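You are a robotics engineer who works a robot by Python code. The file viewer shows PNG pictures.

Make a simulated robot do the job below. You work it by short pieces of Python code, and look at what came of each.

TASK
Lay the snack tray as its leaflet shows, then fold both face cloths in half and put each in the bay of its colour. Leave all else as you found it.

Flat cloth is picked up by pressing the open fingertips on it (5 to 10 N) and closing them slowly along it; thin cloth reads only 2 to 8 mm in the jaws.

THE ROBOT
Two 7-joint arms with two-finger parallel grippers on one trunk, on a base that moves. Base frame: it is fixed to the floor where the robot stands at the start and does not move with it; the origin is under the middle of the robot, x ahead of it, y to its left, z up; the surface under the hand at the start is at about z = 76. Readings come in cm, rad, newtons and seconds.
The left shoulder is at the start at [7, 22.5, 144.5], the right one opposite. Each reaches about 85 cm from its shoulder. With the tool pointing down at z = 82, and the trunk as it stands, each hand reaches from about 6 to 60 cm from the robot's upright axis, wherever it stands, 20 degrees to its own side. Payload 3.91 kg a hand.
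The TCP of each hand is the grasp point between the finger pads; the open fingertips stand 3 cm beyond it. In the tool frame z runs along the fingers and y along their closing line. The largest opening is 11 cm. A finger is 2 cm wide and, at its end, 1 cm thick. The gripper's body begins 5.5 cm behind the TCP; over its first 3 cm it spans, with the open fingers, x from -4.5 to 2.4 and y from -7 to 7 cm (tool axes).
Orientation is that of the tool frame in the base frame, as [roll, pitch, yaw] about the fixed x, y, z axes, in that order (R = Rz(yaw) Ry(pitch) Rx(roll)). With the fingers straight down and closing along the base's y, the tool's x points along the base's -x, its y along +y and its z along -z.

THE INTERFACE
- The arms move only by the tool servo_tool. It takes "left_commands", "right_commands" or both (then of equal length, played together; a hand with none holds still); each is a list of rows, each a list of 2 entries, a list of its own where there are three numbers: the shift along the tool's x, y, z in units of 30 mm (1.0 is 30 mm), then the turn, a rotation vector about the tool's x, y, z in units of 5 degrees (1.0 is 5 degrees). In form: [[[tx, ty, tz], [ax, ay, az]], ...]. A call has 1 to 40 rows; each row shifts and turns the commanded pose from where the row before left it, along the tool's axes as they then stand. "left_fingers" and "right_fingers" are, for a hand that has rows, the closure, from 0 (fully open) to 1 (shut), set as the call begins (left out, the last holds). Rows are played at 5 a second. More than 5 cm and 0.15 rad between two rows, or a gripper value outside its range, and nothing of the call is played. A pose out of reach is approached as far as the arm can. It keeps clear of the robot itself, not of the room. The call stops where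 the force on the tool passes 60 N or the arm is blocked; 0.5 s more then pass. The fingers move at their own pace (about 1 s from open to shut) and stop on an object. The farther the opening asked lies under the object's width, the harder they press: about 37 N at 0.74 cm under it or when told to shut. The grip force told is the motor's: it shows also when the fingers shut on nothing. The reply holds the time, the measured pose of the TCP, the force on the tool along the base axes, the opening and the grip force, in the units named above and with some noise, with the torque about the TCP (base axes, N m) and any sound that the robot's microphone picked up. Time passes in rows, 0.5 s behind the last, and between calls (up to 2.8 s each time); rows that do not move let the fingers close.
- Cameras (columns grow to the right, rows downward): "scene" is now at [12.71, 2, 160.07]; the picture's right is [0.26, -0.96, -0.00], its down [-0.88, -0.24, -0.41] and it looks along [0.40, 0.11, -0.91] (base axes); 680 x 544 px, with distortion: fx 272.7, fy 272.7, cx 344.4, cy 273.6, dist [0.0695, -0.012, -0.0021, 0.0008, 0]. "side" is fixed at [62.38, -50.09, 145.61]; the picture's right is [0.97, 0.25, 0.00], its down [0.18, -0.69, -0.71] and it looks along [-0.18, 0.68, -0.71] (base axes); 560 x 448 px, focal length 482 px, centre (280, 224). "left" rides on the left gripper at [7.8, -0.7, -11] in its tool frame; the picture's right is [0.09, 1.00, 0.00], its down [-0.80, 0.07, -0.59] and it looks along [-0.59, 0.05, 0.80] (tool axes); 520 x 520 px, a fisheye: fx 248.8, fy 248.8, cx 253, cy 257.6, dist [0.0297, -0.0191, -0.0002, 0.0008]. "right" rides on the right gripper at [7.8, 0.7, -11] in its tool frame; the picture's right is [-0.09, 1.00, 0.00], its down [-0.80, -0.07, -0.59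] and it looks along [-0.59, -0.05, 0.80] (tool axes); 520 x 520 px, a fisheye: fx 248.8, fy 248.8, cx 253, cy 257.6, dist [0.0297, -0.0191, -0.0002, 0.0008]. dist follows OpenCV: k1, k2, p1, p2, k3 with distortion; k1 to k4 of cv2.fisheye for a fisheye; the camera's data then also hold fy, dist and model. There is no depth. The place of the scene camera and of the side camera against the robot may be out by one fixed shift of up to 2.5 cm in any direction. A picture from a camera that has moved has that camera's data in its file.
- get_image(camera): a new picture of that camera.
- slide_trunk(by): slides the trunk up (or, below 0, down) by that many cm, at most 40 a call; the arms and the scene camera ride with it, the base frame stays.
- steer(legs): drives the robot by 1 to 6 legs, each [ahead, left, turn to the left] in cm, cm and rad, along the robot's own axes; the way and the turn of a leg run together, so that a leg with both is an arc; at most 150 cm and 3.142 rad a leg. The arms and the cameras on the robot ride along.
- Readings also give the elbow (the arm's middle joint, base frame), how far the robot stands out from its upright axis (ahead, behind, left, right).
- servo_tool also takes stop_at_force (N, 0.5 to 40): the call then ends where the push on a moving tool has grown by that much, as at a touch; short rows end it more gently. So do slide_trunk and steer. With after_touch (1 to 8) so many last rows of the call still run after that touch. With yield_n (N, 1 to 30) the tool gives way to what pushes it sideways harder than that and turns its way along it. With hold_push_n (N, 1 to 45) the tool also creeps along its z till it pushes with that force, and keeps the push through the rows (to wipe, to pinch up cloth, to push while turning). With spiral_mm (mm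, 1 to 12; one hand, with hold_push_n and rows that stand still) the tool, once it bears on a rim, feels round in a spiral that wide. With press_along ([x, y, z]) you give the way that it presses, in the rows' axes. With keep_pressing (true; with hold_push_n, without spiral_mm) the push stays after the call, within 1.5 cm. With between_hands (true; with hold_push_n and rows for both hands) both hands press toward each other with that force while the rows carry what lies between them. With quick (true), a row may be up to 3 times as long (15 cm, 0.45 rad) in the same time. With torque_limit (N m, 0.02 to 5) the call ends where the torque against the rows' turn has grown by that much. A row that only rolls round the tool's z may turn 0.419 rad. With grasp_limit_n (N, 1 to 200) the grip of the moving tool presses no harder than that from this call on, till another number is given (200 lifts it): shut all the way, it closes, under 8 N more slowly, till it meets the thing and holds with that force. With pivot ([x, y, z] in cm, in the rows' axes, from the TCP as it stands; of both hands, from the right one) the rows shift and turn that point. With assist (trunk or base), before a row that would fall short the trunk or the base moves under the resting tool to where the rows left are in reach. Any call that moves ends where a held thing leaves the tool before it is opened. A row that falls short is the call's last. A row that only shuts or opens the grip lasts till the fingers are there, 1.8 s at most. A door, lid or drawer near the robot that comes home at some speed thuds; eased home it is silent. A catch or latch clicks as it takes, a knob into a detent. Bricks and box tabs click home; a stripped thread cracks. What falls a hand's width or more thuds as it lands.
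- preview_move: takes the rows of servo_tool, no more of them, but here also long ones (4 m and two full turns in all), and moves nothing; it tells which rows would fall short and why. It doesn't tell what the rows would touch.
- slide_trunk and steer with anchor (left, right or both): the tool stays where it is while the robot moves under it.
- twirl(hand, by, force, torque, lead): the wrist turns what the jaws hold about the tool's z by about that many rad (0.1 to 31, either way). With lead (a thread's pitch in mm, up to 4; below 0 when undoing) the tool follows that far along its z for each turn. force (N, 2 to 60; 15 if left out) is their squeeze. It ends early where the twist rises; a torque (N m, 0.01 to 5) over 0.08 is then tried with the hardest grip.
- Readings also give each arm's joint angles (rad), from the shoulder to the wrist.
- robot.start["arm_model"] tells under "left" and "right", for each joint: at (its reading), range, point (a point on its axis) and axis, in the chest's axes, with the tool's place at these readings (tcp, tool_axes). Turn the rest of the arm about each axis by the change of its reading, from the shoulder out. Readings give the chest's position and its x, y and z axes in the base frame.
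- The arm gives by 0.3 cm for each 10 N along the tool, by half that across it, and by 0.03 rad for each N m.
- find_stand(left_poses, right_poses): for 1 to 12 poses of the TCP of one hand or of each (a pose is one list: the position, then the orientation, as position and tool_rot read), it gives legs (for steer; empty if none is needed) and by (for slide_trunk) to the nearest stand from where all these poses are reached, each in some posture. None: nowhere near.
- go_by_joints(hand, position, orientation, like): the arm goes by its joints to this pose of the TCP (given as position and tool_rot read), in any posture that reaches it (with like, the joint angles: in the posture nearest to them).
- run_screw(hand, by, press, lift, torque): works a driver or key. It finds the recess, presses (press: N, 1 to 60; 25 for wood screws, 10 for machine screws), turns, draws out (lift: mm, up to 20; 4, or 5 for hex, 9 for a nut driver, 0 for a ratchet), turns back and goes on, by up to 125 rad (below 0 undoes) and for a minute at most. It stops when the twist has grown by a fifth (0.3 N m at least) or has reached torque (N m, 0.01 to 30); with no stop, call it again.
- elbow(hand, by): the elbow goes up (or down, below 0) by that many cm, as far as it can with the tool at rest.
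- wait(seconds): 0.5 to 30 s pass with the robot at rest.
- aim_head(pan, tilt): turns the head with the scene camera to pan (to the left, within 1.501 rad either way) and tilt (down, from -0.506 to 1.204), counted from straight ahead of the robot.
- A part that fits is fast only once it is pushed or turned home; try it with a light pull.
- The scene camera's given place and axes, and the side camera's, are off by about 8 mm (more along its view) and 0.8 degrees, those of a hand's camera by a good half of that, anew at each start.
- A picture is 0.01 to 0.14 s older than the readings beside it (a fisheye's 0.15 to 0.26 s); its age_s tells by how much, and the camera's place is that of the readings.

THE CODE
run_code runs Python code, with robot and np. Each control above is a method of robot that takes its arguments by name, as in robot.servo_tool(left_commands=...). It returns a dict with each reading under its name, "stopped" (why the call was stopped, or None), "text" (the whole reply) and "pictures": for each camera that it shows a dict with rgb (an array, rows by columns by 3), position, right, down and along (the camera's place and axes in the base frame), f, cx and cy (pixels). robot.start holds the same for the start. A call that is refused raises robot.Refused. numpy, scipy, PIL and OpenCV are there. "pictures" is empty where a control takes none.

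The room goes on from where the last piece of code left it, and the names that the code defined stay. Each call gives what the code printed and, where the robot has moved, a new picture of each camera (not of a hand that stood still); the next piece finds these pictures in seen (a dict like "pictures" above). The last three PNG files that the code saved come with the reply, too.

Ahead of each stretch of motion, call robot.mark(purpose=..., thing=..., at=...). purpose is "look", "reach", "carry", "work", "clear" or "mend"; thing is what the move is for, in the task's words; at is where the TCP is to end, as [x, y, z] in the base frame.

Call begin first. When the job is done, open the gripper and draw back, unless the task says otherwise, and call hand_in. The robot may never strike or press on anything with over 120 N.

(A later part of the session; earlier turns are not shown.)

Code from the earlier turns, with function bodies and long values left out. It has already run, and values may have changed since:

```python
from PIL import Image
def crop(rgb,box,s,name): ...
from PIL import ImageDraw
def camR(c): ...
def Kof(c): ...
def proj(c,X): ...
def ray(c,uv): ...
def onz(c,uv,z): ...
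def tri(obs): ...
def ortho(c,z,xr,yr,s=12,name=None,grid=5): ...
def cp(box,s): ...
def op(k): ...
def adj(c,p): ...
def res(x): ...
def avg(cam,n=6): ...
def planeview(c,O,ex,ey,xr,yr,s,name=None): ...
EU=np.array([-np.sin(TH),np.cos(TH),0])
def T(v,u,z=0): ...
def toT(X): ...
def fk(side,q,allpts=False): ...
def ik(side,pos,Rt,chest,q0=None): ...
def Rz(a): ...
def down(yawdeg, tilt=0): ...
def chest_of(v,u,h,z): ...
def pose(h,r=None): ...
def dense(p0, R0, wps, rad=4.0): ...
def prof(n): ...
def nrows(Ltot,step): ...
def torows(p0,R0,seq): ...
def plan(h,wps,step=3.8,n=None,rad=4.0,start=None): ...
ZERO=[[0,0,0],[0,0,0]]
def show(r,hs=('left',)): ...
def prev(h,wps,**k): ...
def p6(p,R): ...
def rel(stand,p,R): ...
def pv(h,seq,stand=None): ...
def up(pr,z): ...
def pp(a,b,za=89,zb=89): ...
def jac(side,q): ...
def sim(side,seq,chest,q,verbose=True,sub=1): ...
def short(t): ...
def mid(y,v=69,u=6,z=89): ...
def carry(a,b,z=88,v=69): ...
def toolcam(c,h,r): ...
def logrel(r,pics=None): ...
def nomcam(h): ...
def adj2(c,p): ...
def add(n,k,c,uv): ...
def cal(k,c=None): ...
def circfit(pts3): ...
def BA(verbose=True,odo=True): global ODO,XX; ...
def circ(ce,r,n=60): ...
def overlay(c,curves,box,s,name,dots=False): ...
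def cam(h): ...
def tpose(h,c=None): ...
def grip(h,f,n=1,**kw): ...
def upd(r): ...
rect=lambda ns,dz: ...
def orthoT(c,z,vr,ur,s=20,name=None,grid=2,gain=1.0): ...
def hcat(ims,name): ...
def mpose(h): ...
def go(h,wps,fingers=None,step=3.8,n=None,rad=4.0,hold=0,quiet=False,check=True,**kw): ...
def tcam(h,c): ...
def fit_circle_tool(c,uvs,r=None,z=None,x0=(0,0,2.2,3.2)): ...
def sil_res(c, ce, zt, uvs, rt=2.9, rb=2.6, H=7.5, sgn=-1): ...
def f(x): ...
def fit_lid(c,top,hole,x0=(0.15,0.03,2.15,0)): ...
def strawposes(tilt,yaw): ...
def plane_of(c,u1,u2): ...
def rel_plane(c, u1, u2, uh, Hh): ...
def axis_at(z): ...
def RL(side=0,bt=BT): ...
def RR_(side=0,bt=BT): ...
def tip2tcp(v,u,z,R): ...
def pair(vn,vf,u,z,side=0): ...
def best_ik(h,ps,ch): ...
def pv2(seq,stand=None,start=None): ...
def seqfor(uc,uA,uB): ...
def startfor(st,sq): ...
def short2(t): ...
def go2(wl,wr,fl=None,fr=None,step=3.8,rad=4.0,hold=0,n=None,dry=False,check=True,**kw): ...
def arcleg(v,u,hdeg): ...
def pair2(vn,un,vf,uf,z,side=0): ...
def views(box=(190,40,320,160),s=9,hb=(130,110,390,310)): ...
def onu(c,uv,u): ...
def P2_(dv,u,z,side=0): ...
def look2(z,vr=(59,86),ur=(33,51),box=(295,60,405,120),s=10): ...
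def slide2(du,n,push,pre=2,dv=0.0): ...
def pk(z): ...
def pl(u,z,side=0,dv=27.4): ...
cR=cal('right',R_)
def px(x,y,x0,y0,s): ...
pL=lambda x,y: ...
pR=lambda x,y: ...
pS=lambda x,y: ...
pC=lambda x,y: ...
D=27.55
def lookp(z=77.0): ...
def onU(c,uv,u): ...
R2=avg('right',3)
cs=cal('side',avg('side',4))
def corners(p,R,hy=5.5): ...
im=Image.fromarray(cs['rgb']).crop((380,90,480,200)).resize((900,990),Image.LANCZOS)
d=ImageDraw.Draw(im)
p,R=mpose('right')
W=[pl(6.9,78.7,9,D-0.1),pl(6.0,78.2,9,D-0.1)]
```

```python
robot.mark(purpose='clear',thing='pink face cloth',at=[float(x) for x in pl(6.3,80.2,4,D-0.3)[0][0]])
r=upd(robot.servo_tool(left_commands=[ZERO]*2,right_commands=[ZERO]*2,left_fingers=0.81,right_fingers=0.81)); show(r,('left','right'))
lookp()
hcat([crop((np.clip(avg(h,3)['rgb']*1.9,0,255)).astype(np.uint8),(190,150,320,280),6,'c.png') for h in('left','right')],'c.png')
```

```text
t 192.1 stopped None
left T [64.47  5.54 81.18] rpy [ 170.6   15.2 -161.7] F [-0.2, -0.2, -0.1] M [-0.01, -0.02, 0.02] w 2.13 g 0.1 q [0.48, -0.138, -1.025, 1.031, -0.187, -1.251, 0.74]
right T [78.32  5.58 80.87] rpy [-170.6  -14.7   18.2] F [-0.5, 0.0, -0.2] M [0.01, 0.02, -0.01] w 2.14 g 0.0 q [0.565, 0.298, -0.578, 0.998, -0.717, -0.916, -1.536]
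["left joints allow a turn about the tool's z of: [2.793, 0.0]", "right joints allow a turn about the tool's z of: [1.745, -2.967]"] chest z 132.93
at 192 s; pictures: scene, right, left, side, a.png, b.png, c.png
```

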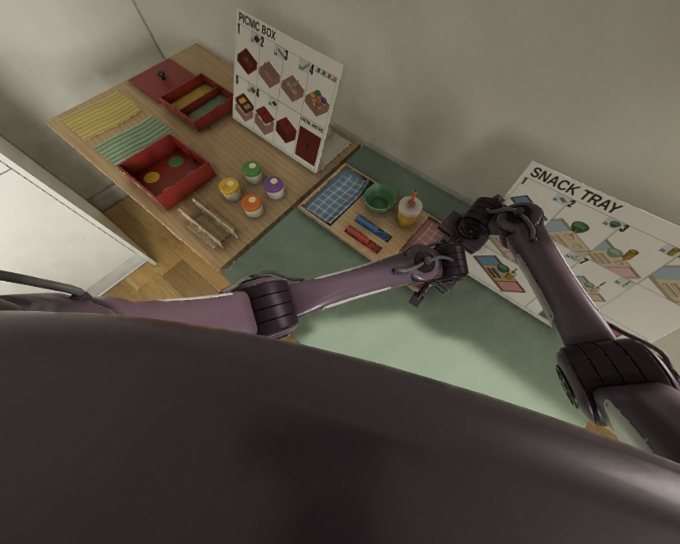

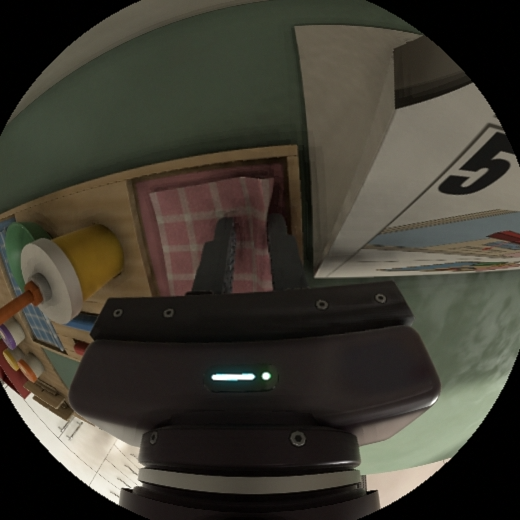

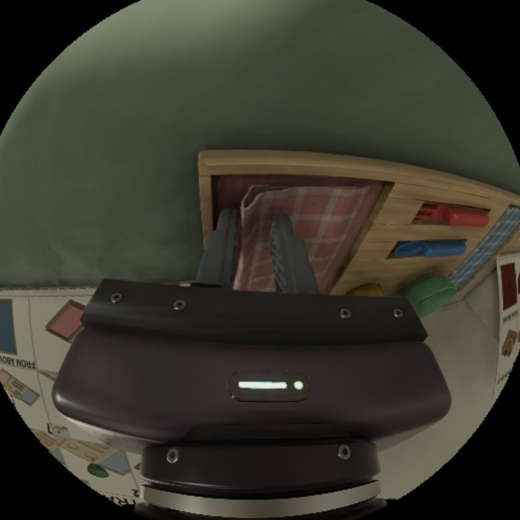

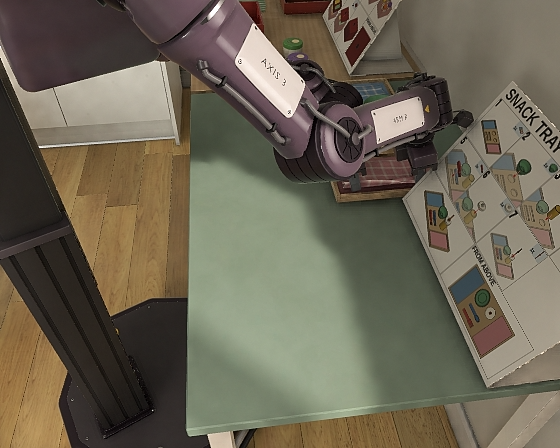

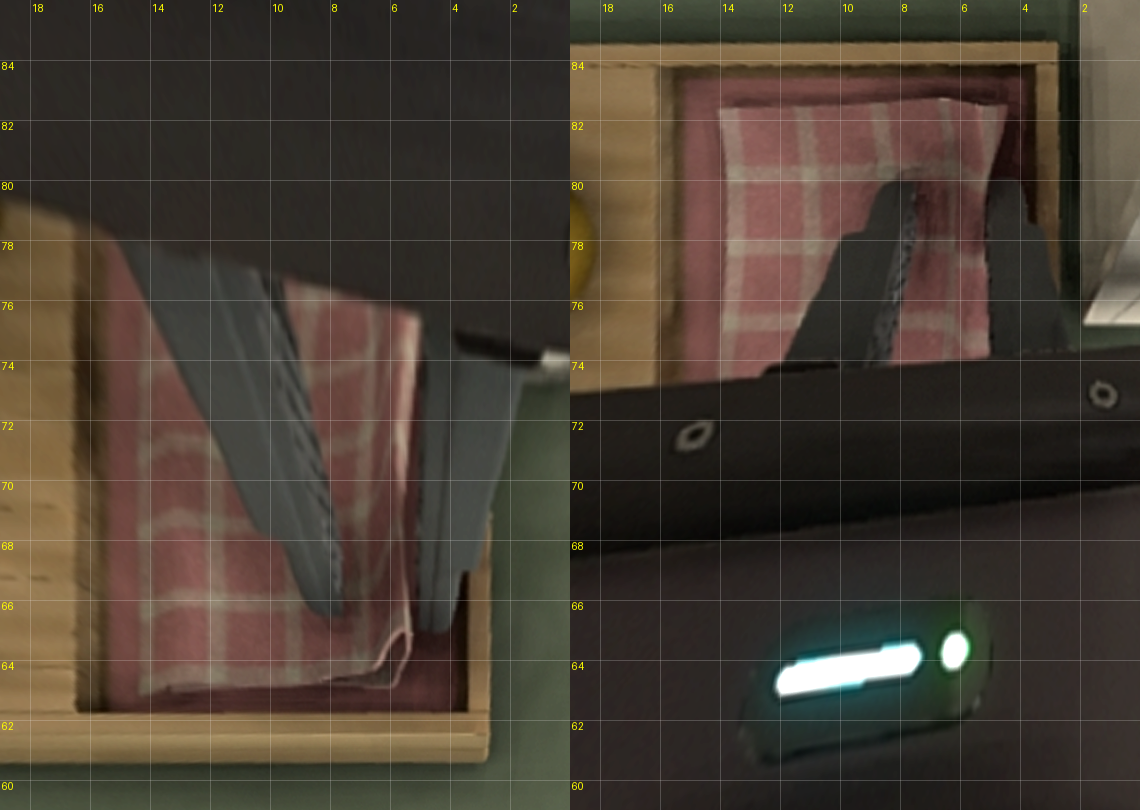

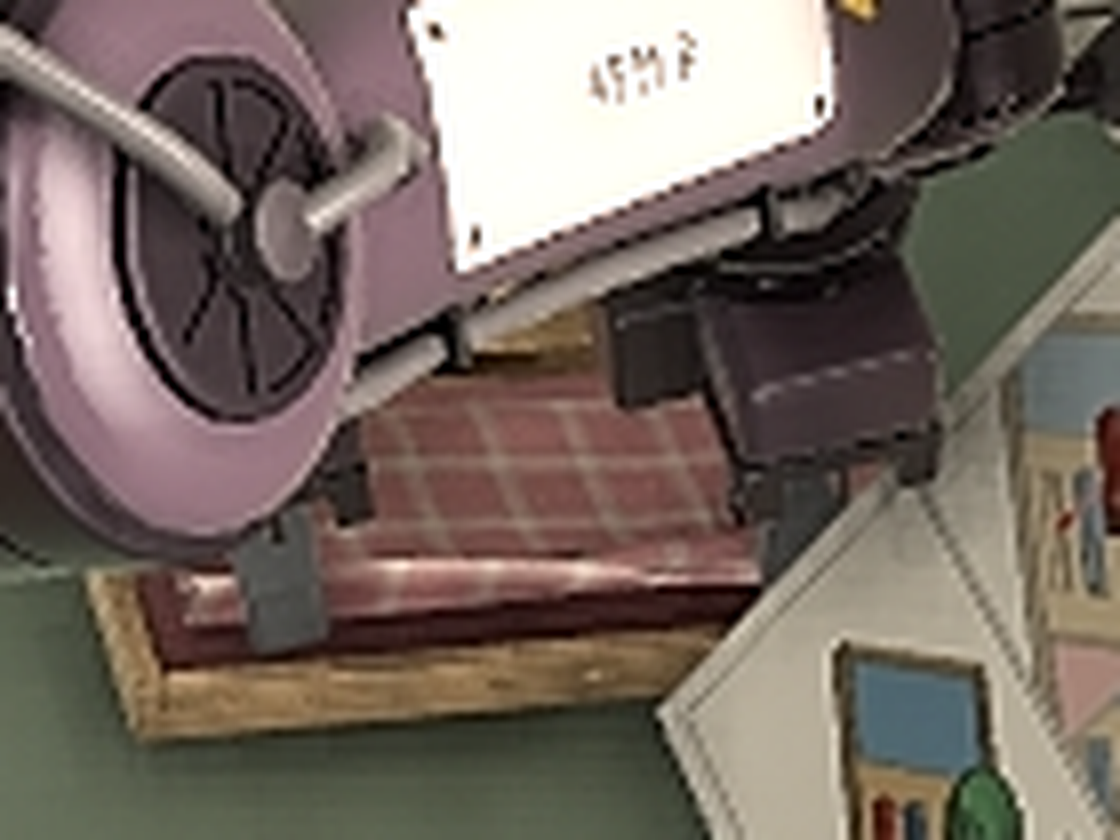

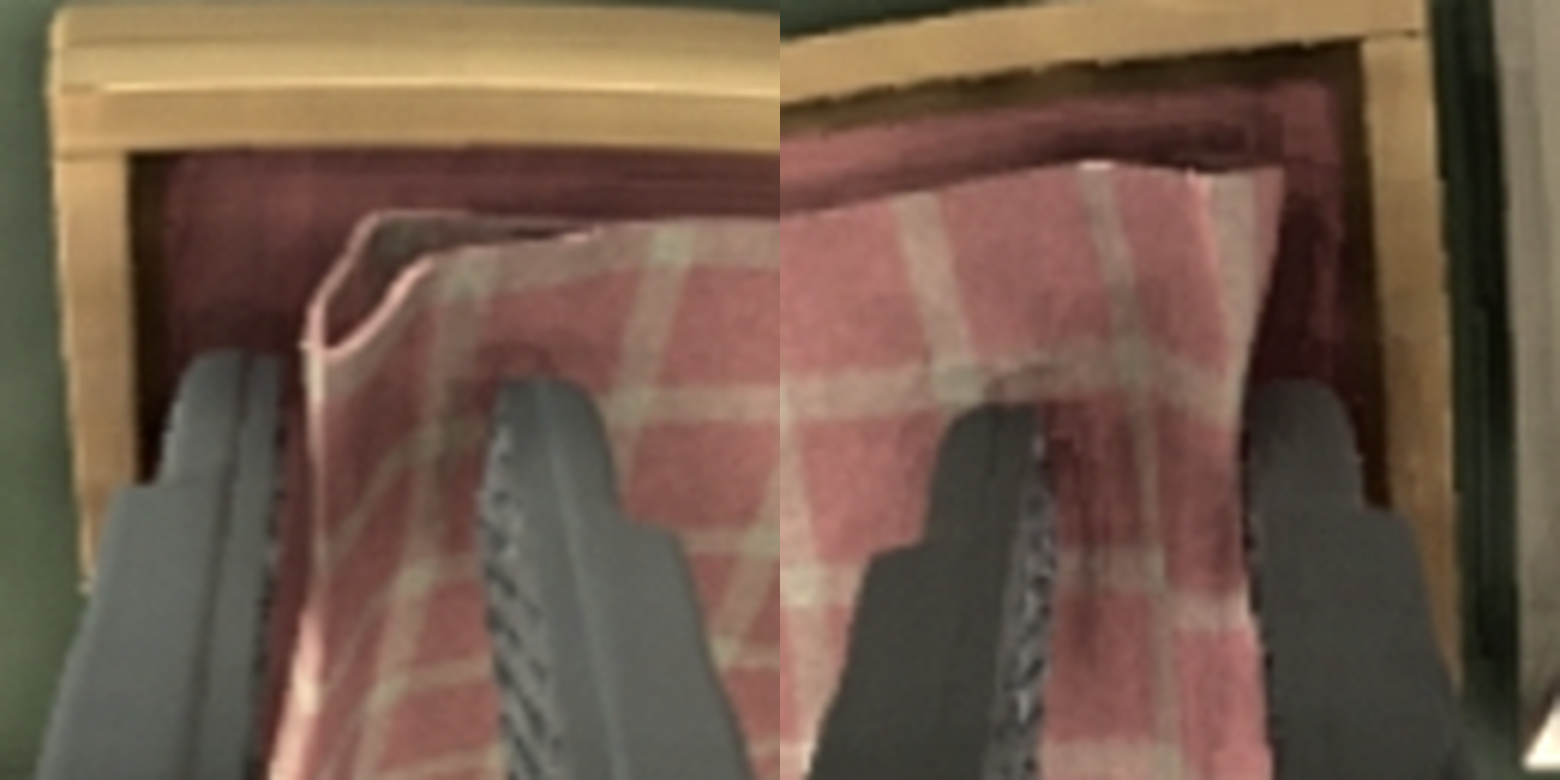

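```python
W=[pair(65.3,79.0,5.75,80.1,6),pair(66.8,78.7,7.5,80.4,0),pair(67.2,78.6,7.45,79.2,0),pair(67.2,78.6,7.1,77.2,0)]
robot.mark(purpose='work',thing='pink face cloth (smooth its fold flat)',at=[float(x) for x in W[-1][0][0]])
r=go2([w[0] for w in W],[w[1] for w in W],step=0.7,rad=0.9,hold=1,stop_at_force=4)
lookp()
hcat([crop((np.clip(avg(h,3)['rgb']*1.9,0,255)).astype(np.uint8),(190,150,320,280),6,'c.png') for h in('left','right')],'c.png')
```

```text
t 195.9 stopped stopped in row 15 (left hand): the force on the tool changed by as much as was asked; the commanded pose now lies on the row's line, as far along as the tool got
left T [66.4   7.19 80.66] rpy [ 179.8   15.  -158.8] F [0.6, -0.2, 1.2] M [0.01, 0.0, -0.03] w 2.13 g 0.1 q [0.483, -0.152, -0.824, 0.96, -0.346, -1.131, 0.737]
right T [77.83  7.18 80.56] rpy [180.  -15.   21.2] F [-0.2, -0.3, 0.0] M [0.0, 0.01, 0.01] w 2.14 g 0.1 q [0.66, 0.215, -0.679, 0.881, -0.702, -1.051, -1.525]
["left joints allow a turn about the tool's z of: [2.618, 0.0]", "right joints allow a turn about the tool's z of: [1.571, -2.967]", "stopped in row 15 (left hand): the force on the tool changed by as much as was asked; the commanded pose now lies on the row's line, as far along as the tool got"] chest z 132.9
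at 196 s; pictures: scene, right, left, side, a.png, b.png, c.png
```

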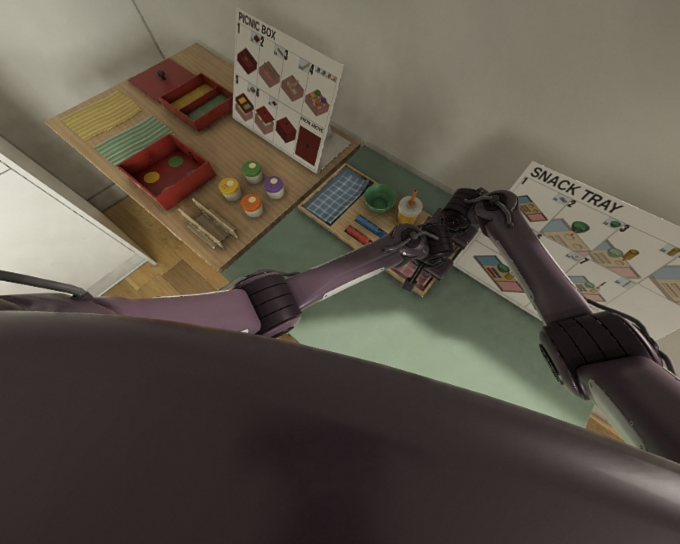

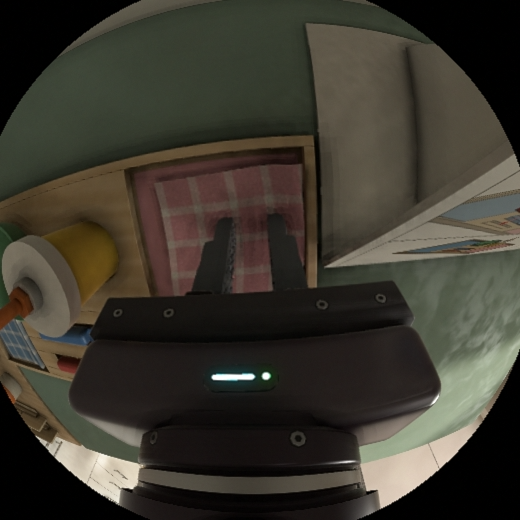

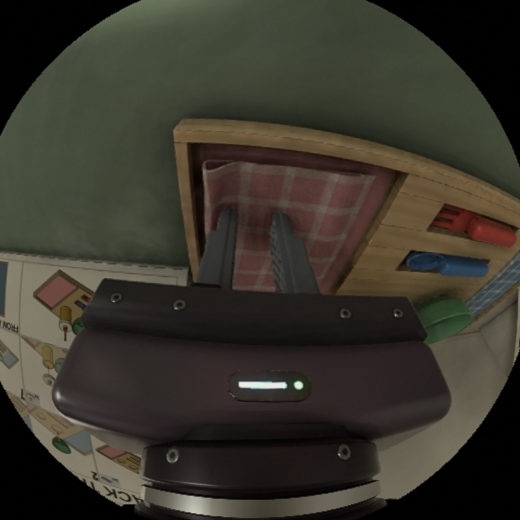

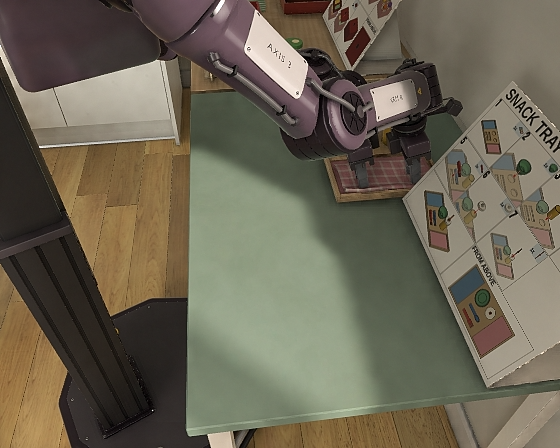

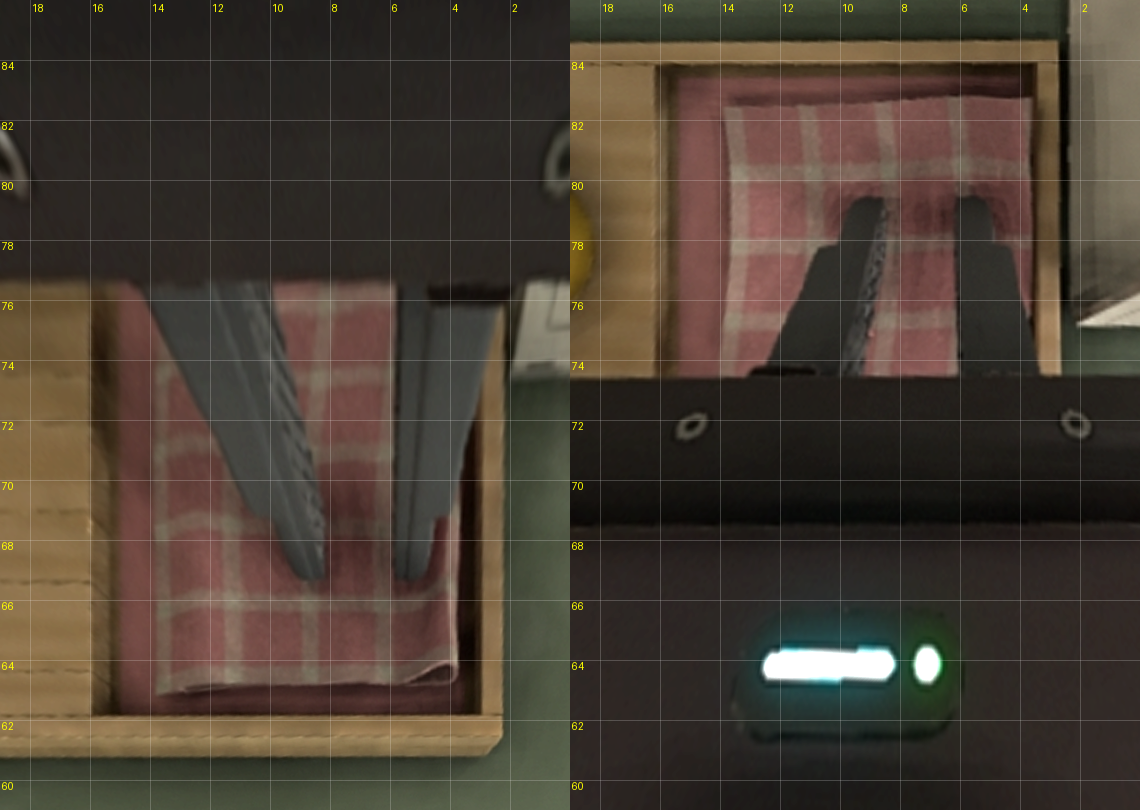

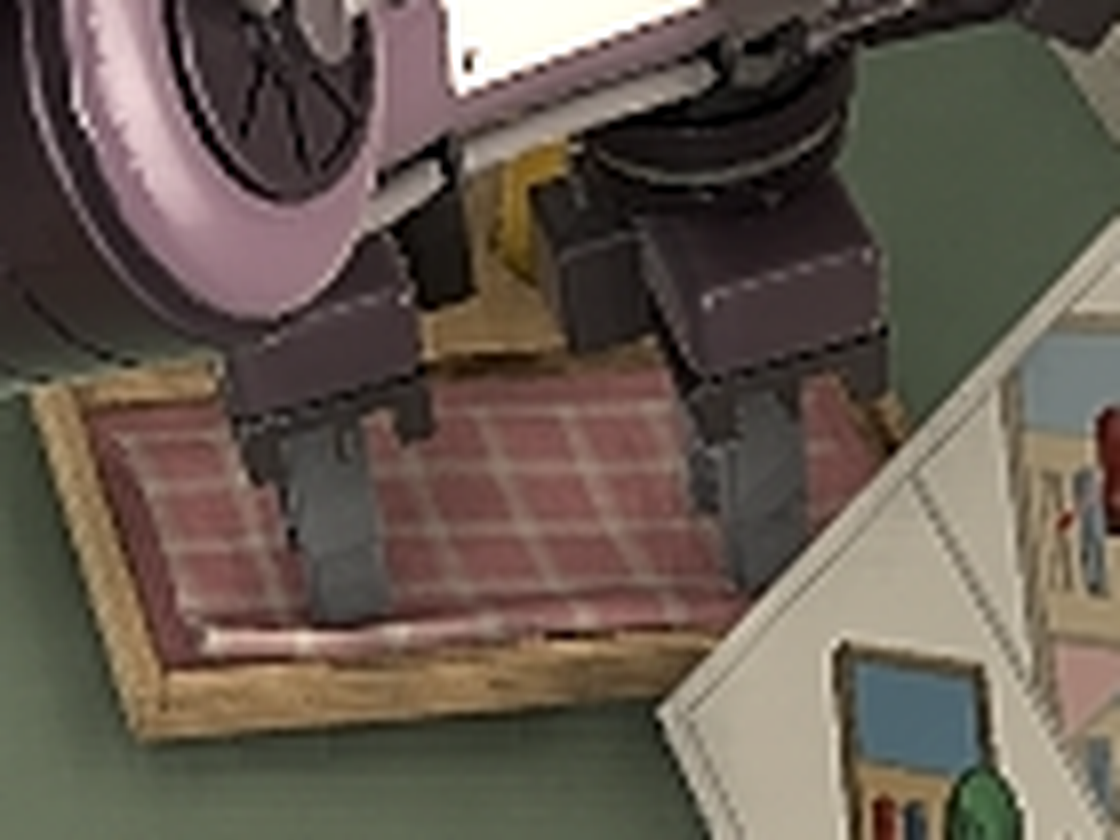

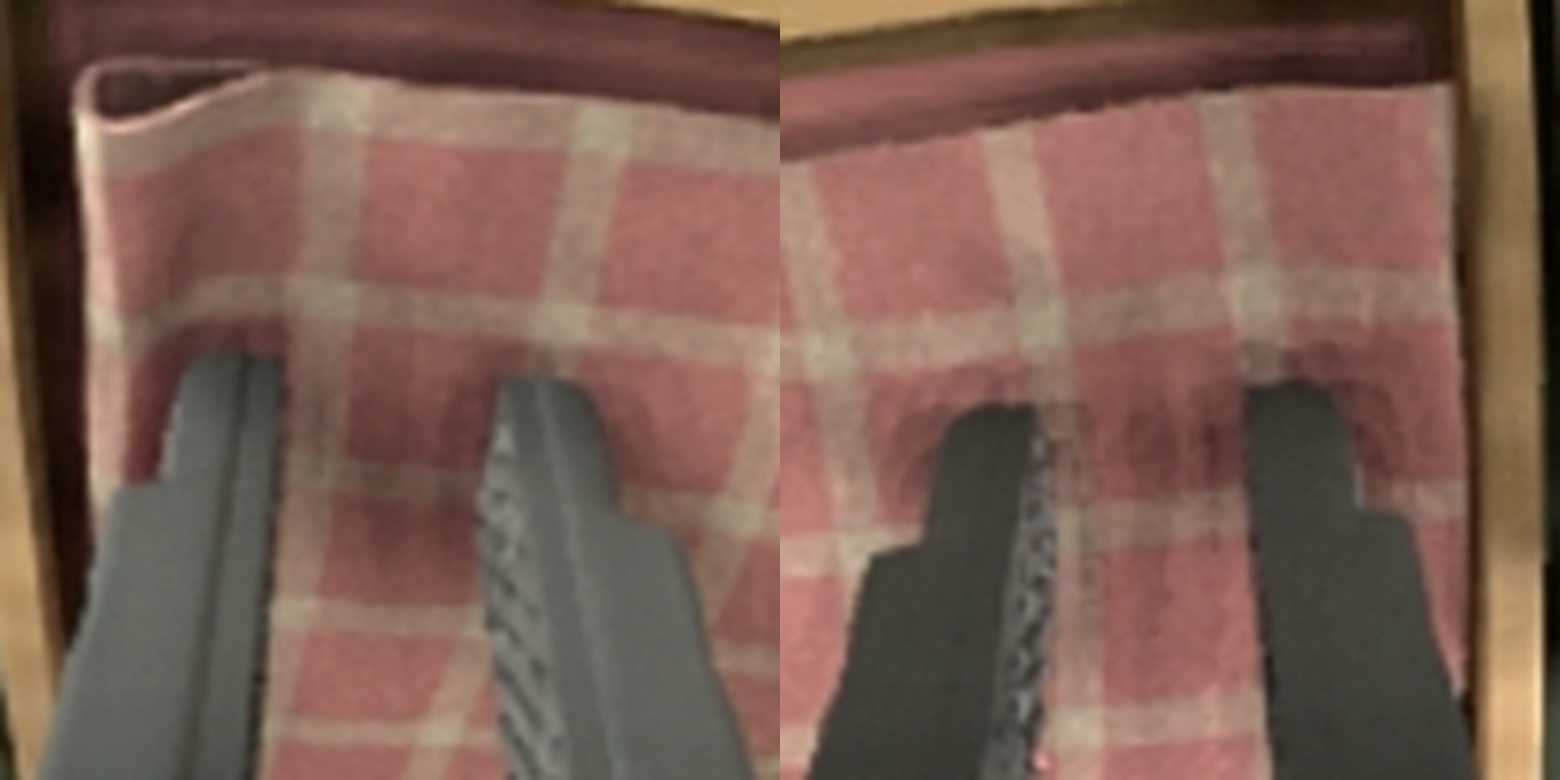

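```python
r=slide2(0.6,3,3.5,pre=3)
lookp()
```

```text
t 197.6 stopped None
left T [66.43  7.69 80.5 ] rpy [ 179.9   15.1 -158.8] F [0.6, -1.0, 4.0] M [-0.03, 0.01, 0.02] w 2.13 g 0.1 q [0.483, -0.147, -0.813, 0.958, -0.351, -1.122, 0.73]
right T [77.85  7.76 80.42] rpy [180.  -15.   21.1] F [0.9, -1.4, 4.0] M [-0.05, -0.02, -0.03] w 2.14 g 0.1 q [0.677, 0.195, -0.691, 0.843, -0.682, -1.04, -1.536]
["left joints allow a turn about the tool's z of: [2.618, 0.0]", "right joints allow a turn about the tool's z of: [1.571, -2.967]"] chest z 132.91
at 198 s; pictures: scene, right, left, side, a.png, b.png
```

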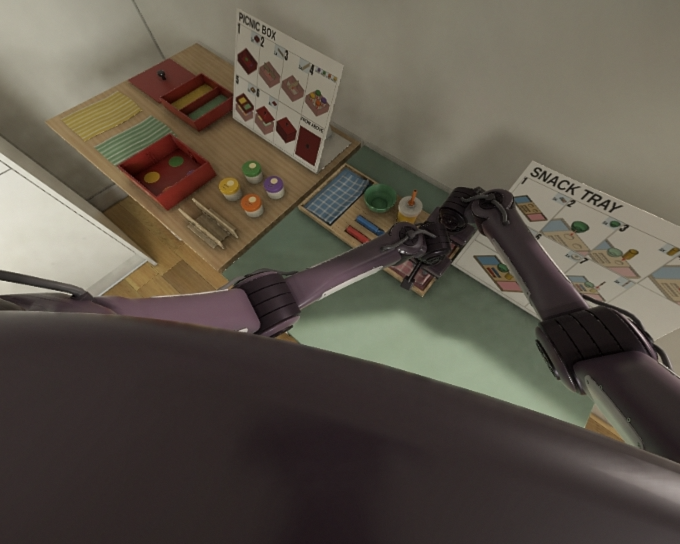

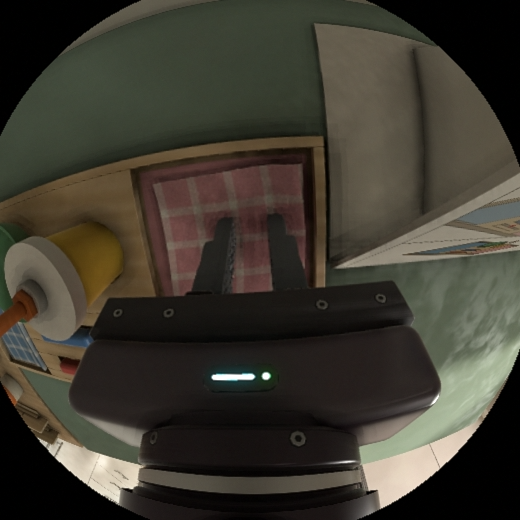

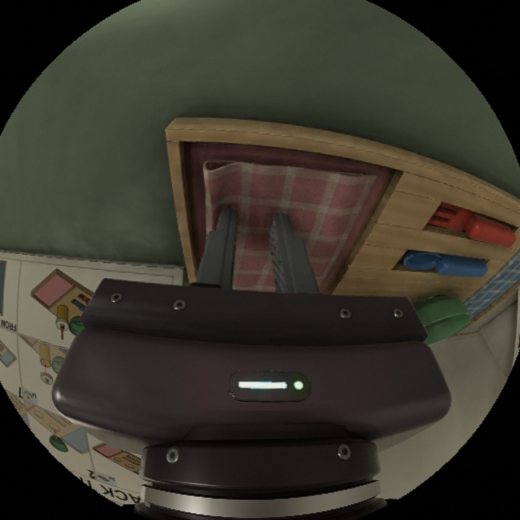

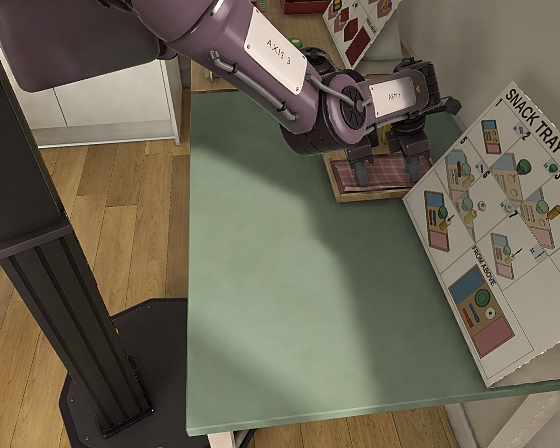

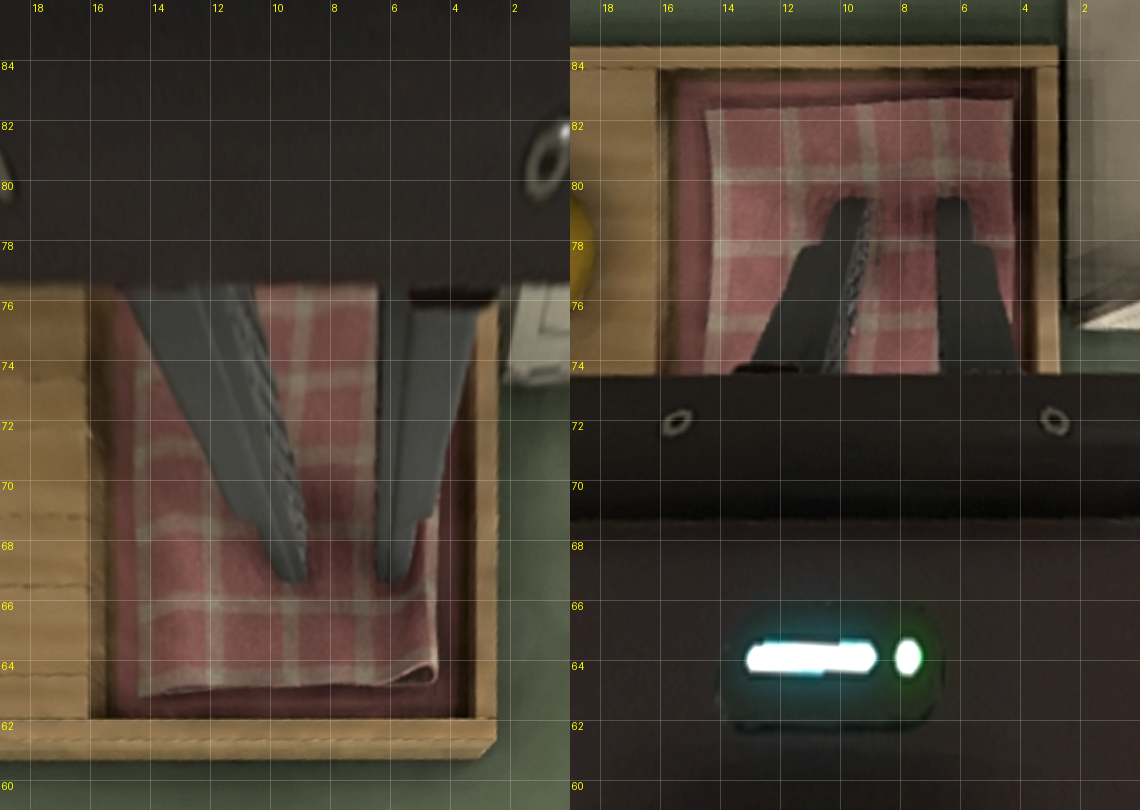

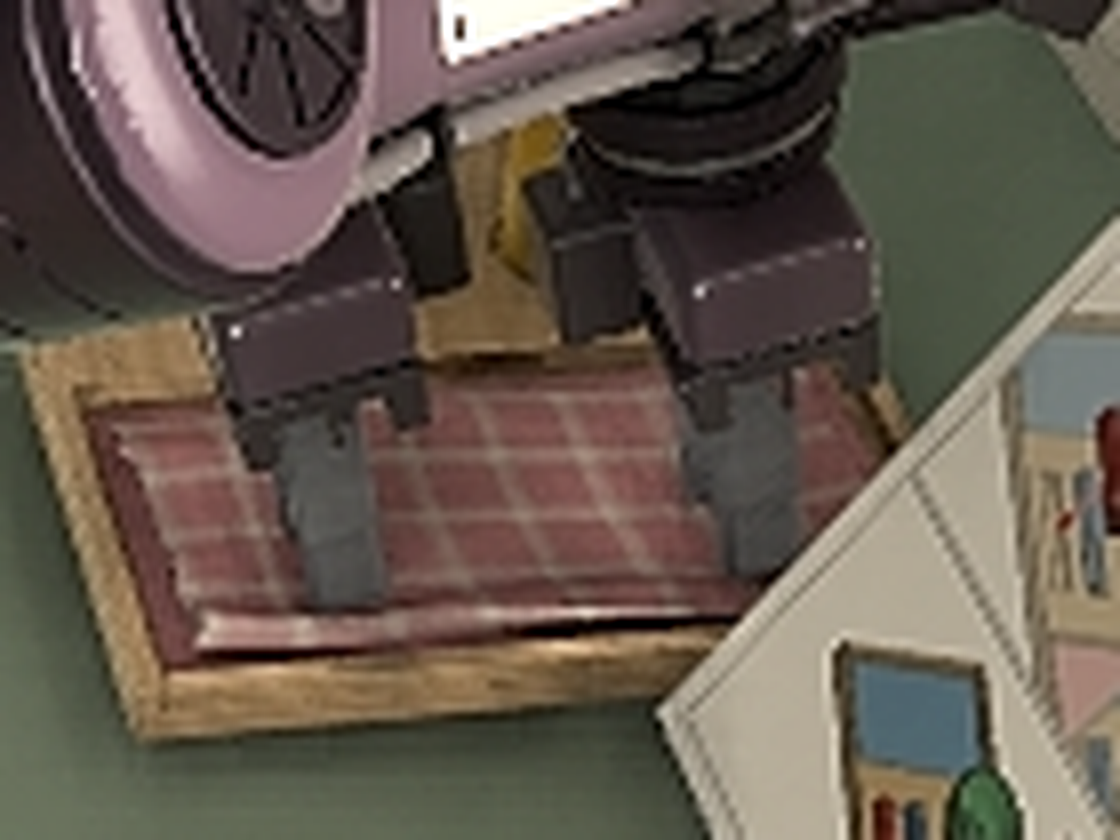

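```python
a=pair(67.0,78.4,7.8,79.8); b=pair(63.5,75.8,8.3,84.0)
robot.mark(purpose='clear',thing='pink face cloth',at=[float(x) for x in b[0][0]])
r=go2([a[0],b[0]],[a[1],b[1]],step=2.2,rad=2.0)
lookp(77.2)
for fin in [pair2(42,20,52,2,89),pair2(42,18,53,4,88),pair2(40,22,50,0,88),pair2(42,14,55,6,88)]:
    try: go2([fin[0]],[fin[1]],dry=True)
    except Exception as e: print(e)
```

```text
t 199.1 stopped None
left T [62.65  8.53 86.81] rpy [-179.8   14.7 -158.6] F [-0.4, 0.3, 0.3] M [0.0, -0.01, -0.02] w 2.13 g 0.2 q [0.326, -0.07, -0.702, 1.356, -0.475, -1.377, 0.756]
right T [75.07  8.39 86.7 ] rpy [180.  -15.   21.2] F [0.6, -0.2, 0.5] M [-0.02, -0.02, 0.01] w 2.14 g 0.1 q [0.579, 0.199, -0.511, 1.14, -0.946, -1.283, -1.368]
["left joints allow a turn about the tool's z of: [2.618, -1.047]", "right joints allow a turn about the tool's z of: [2.094, -3.142]"] chest z 132.79
9 every row is in reach
9 every row is in reach
10 every row is in reach
9 every row is in reach
at 199 s; pictures: scene, right, left, side, a.png, b.png
```

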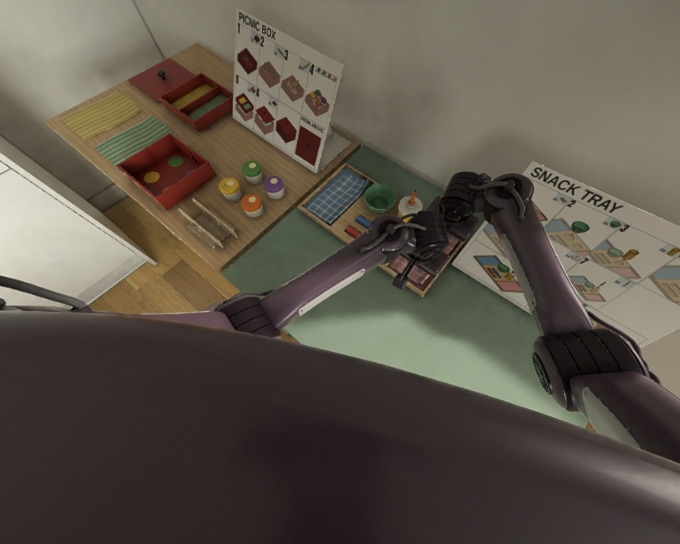

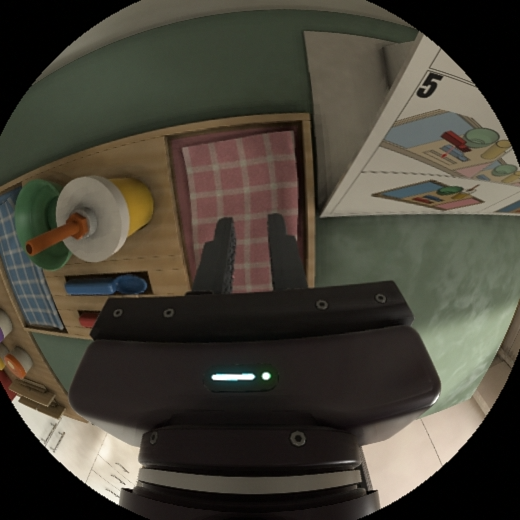

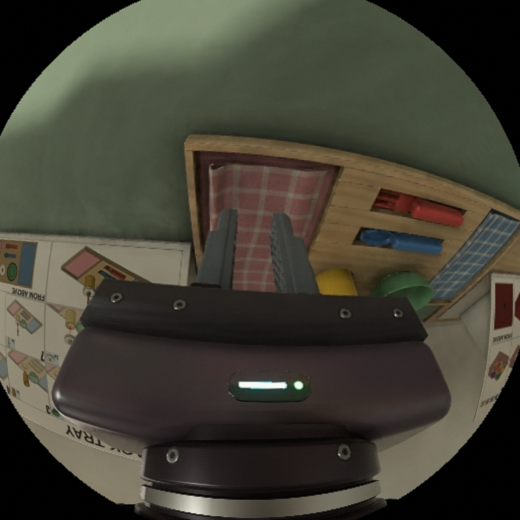

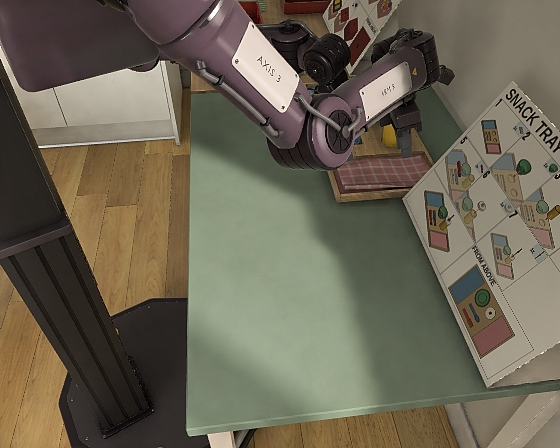

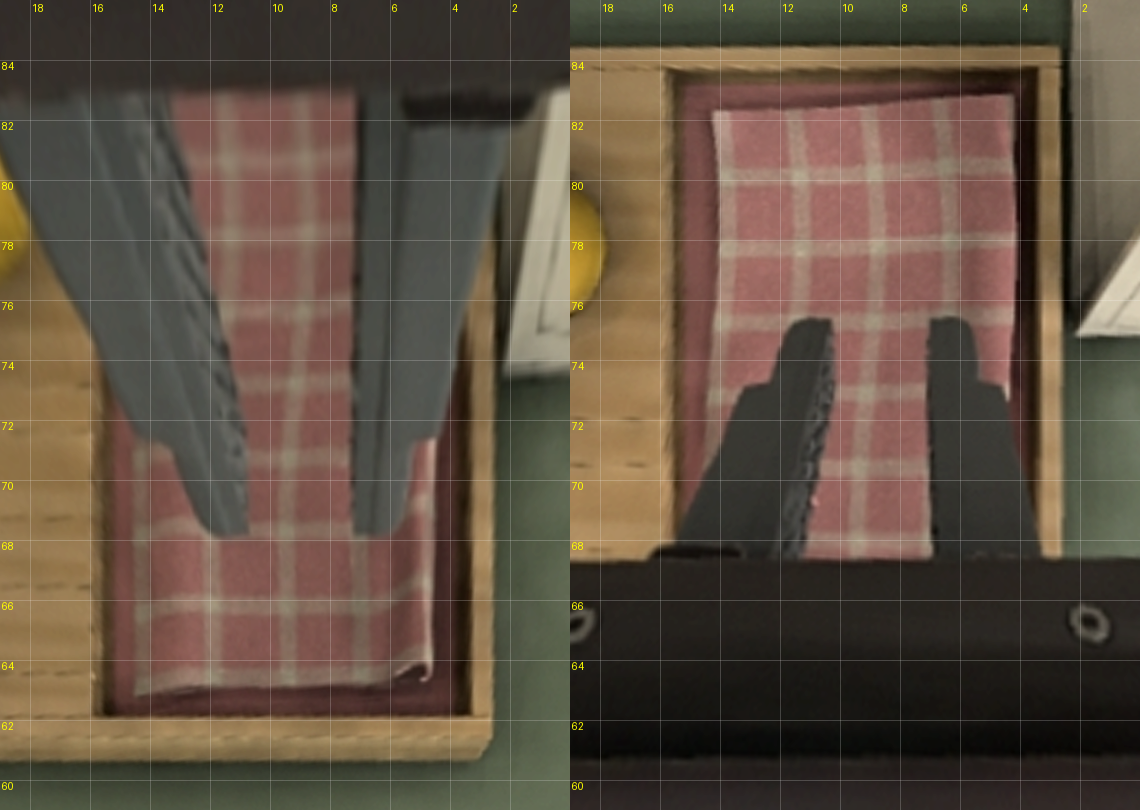

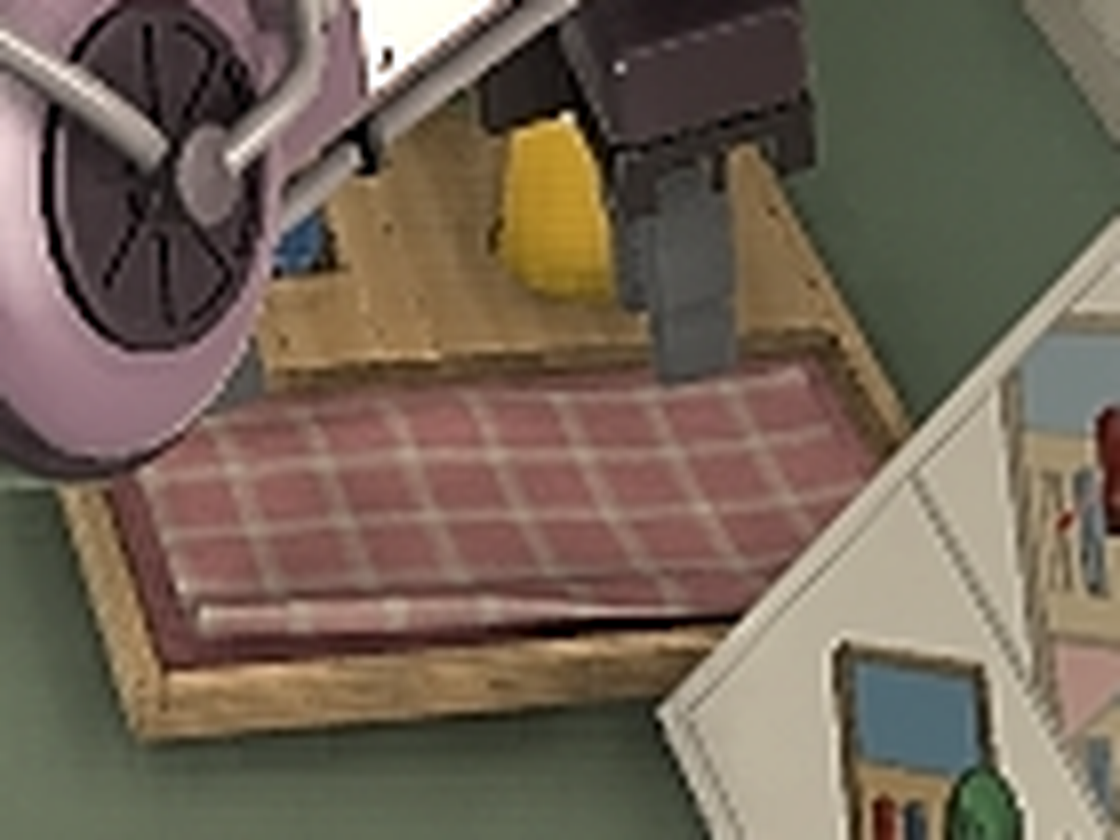

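```python
fin=pair2(41,20,49,1,88.5)
robot.mark(purpose='clear',thing='snack tray',at=[float(x) for x in fin[0][0]])
r=go2([fin[0]],[fin[1]],fl=0.0,fr=0.0,step=3.5)
sd=avg('side',8); sc=avg('scene',8)
crop((np.clip(sd['rgb']*1.25,0,255)).astype(np.uint8),(290,70,450,215),7,'a.png')
crop((np.clip(sc['rgb']*1.4,0,255)).astype(np.uint8),(290,150,480,305),6,'b.png')
crop((np.clip(sd['rgb']*1.25,0,255)).astype(np.uint8),(390,70,560,400),4,'c.png')
```

```text
t 202.4 stopped None
left T [40.17 20.06 91.37] rpy [ 180.    15.  -159.4] F [-0.4, 0.3, 0.0] M [0.02, -0.02, 0.02] w 10.97 g 0.1 q [-0.475, 0.058, -0.138, 2.236, -0.773, -1.48, 0.485]
right T [48.12  1.11 91.53] rpy [179.9 -15.   21. ] F [-0.3, 0.0, 0.0] M [0.03, -0.02, -0.02] w 10.99 g 0.0 q [-0.267, 0.113, -0.386, 2.124, -1.159, -1.78, -1.169]
["left joints allow a turn about the tool's z of: [4.014, -4.014]", "right joints allow a turn about the tool's z of: [0.873, -1.92]"] chest z 132.9
at 202 s; pictures: scene, right, left, side, a.png, b.png, c.png
```

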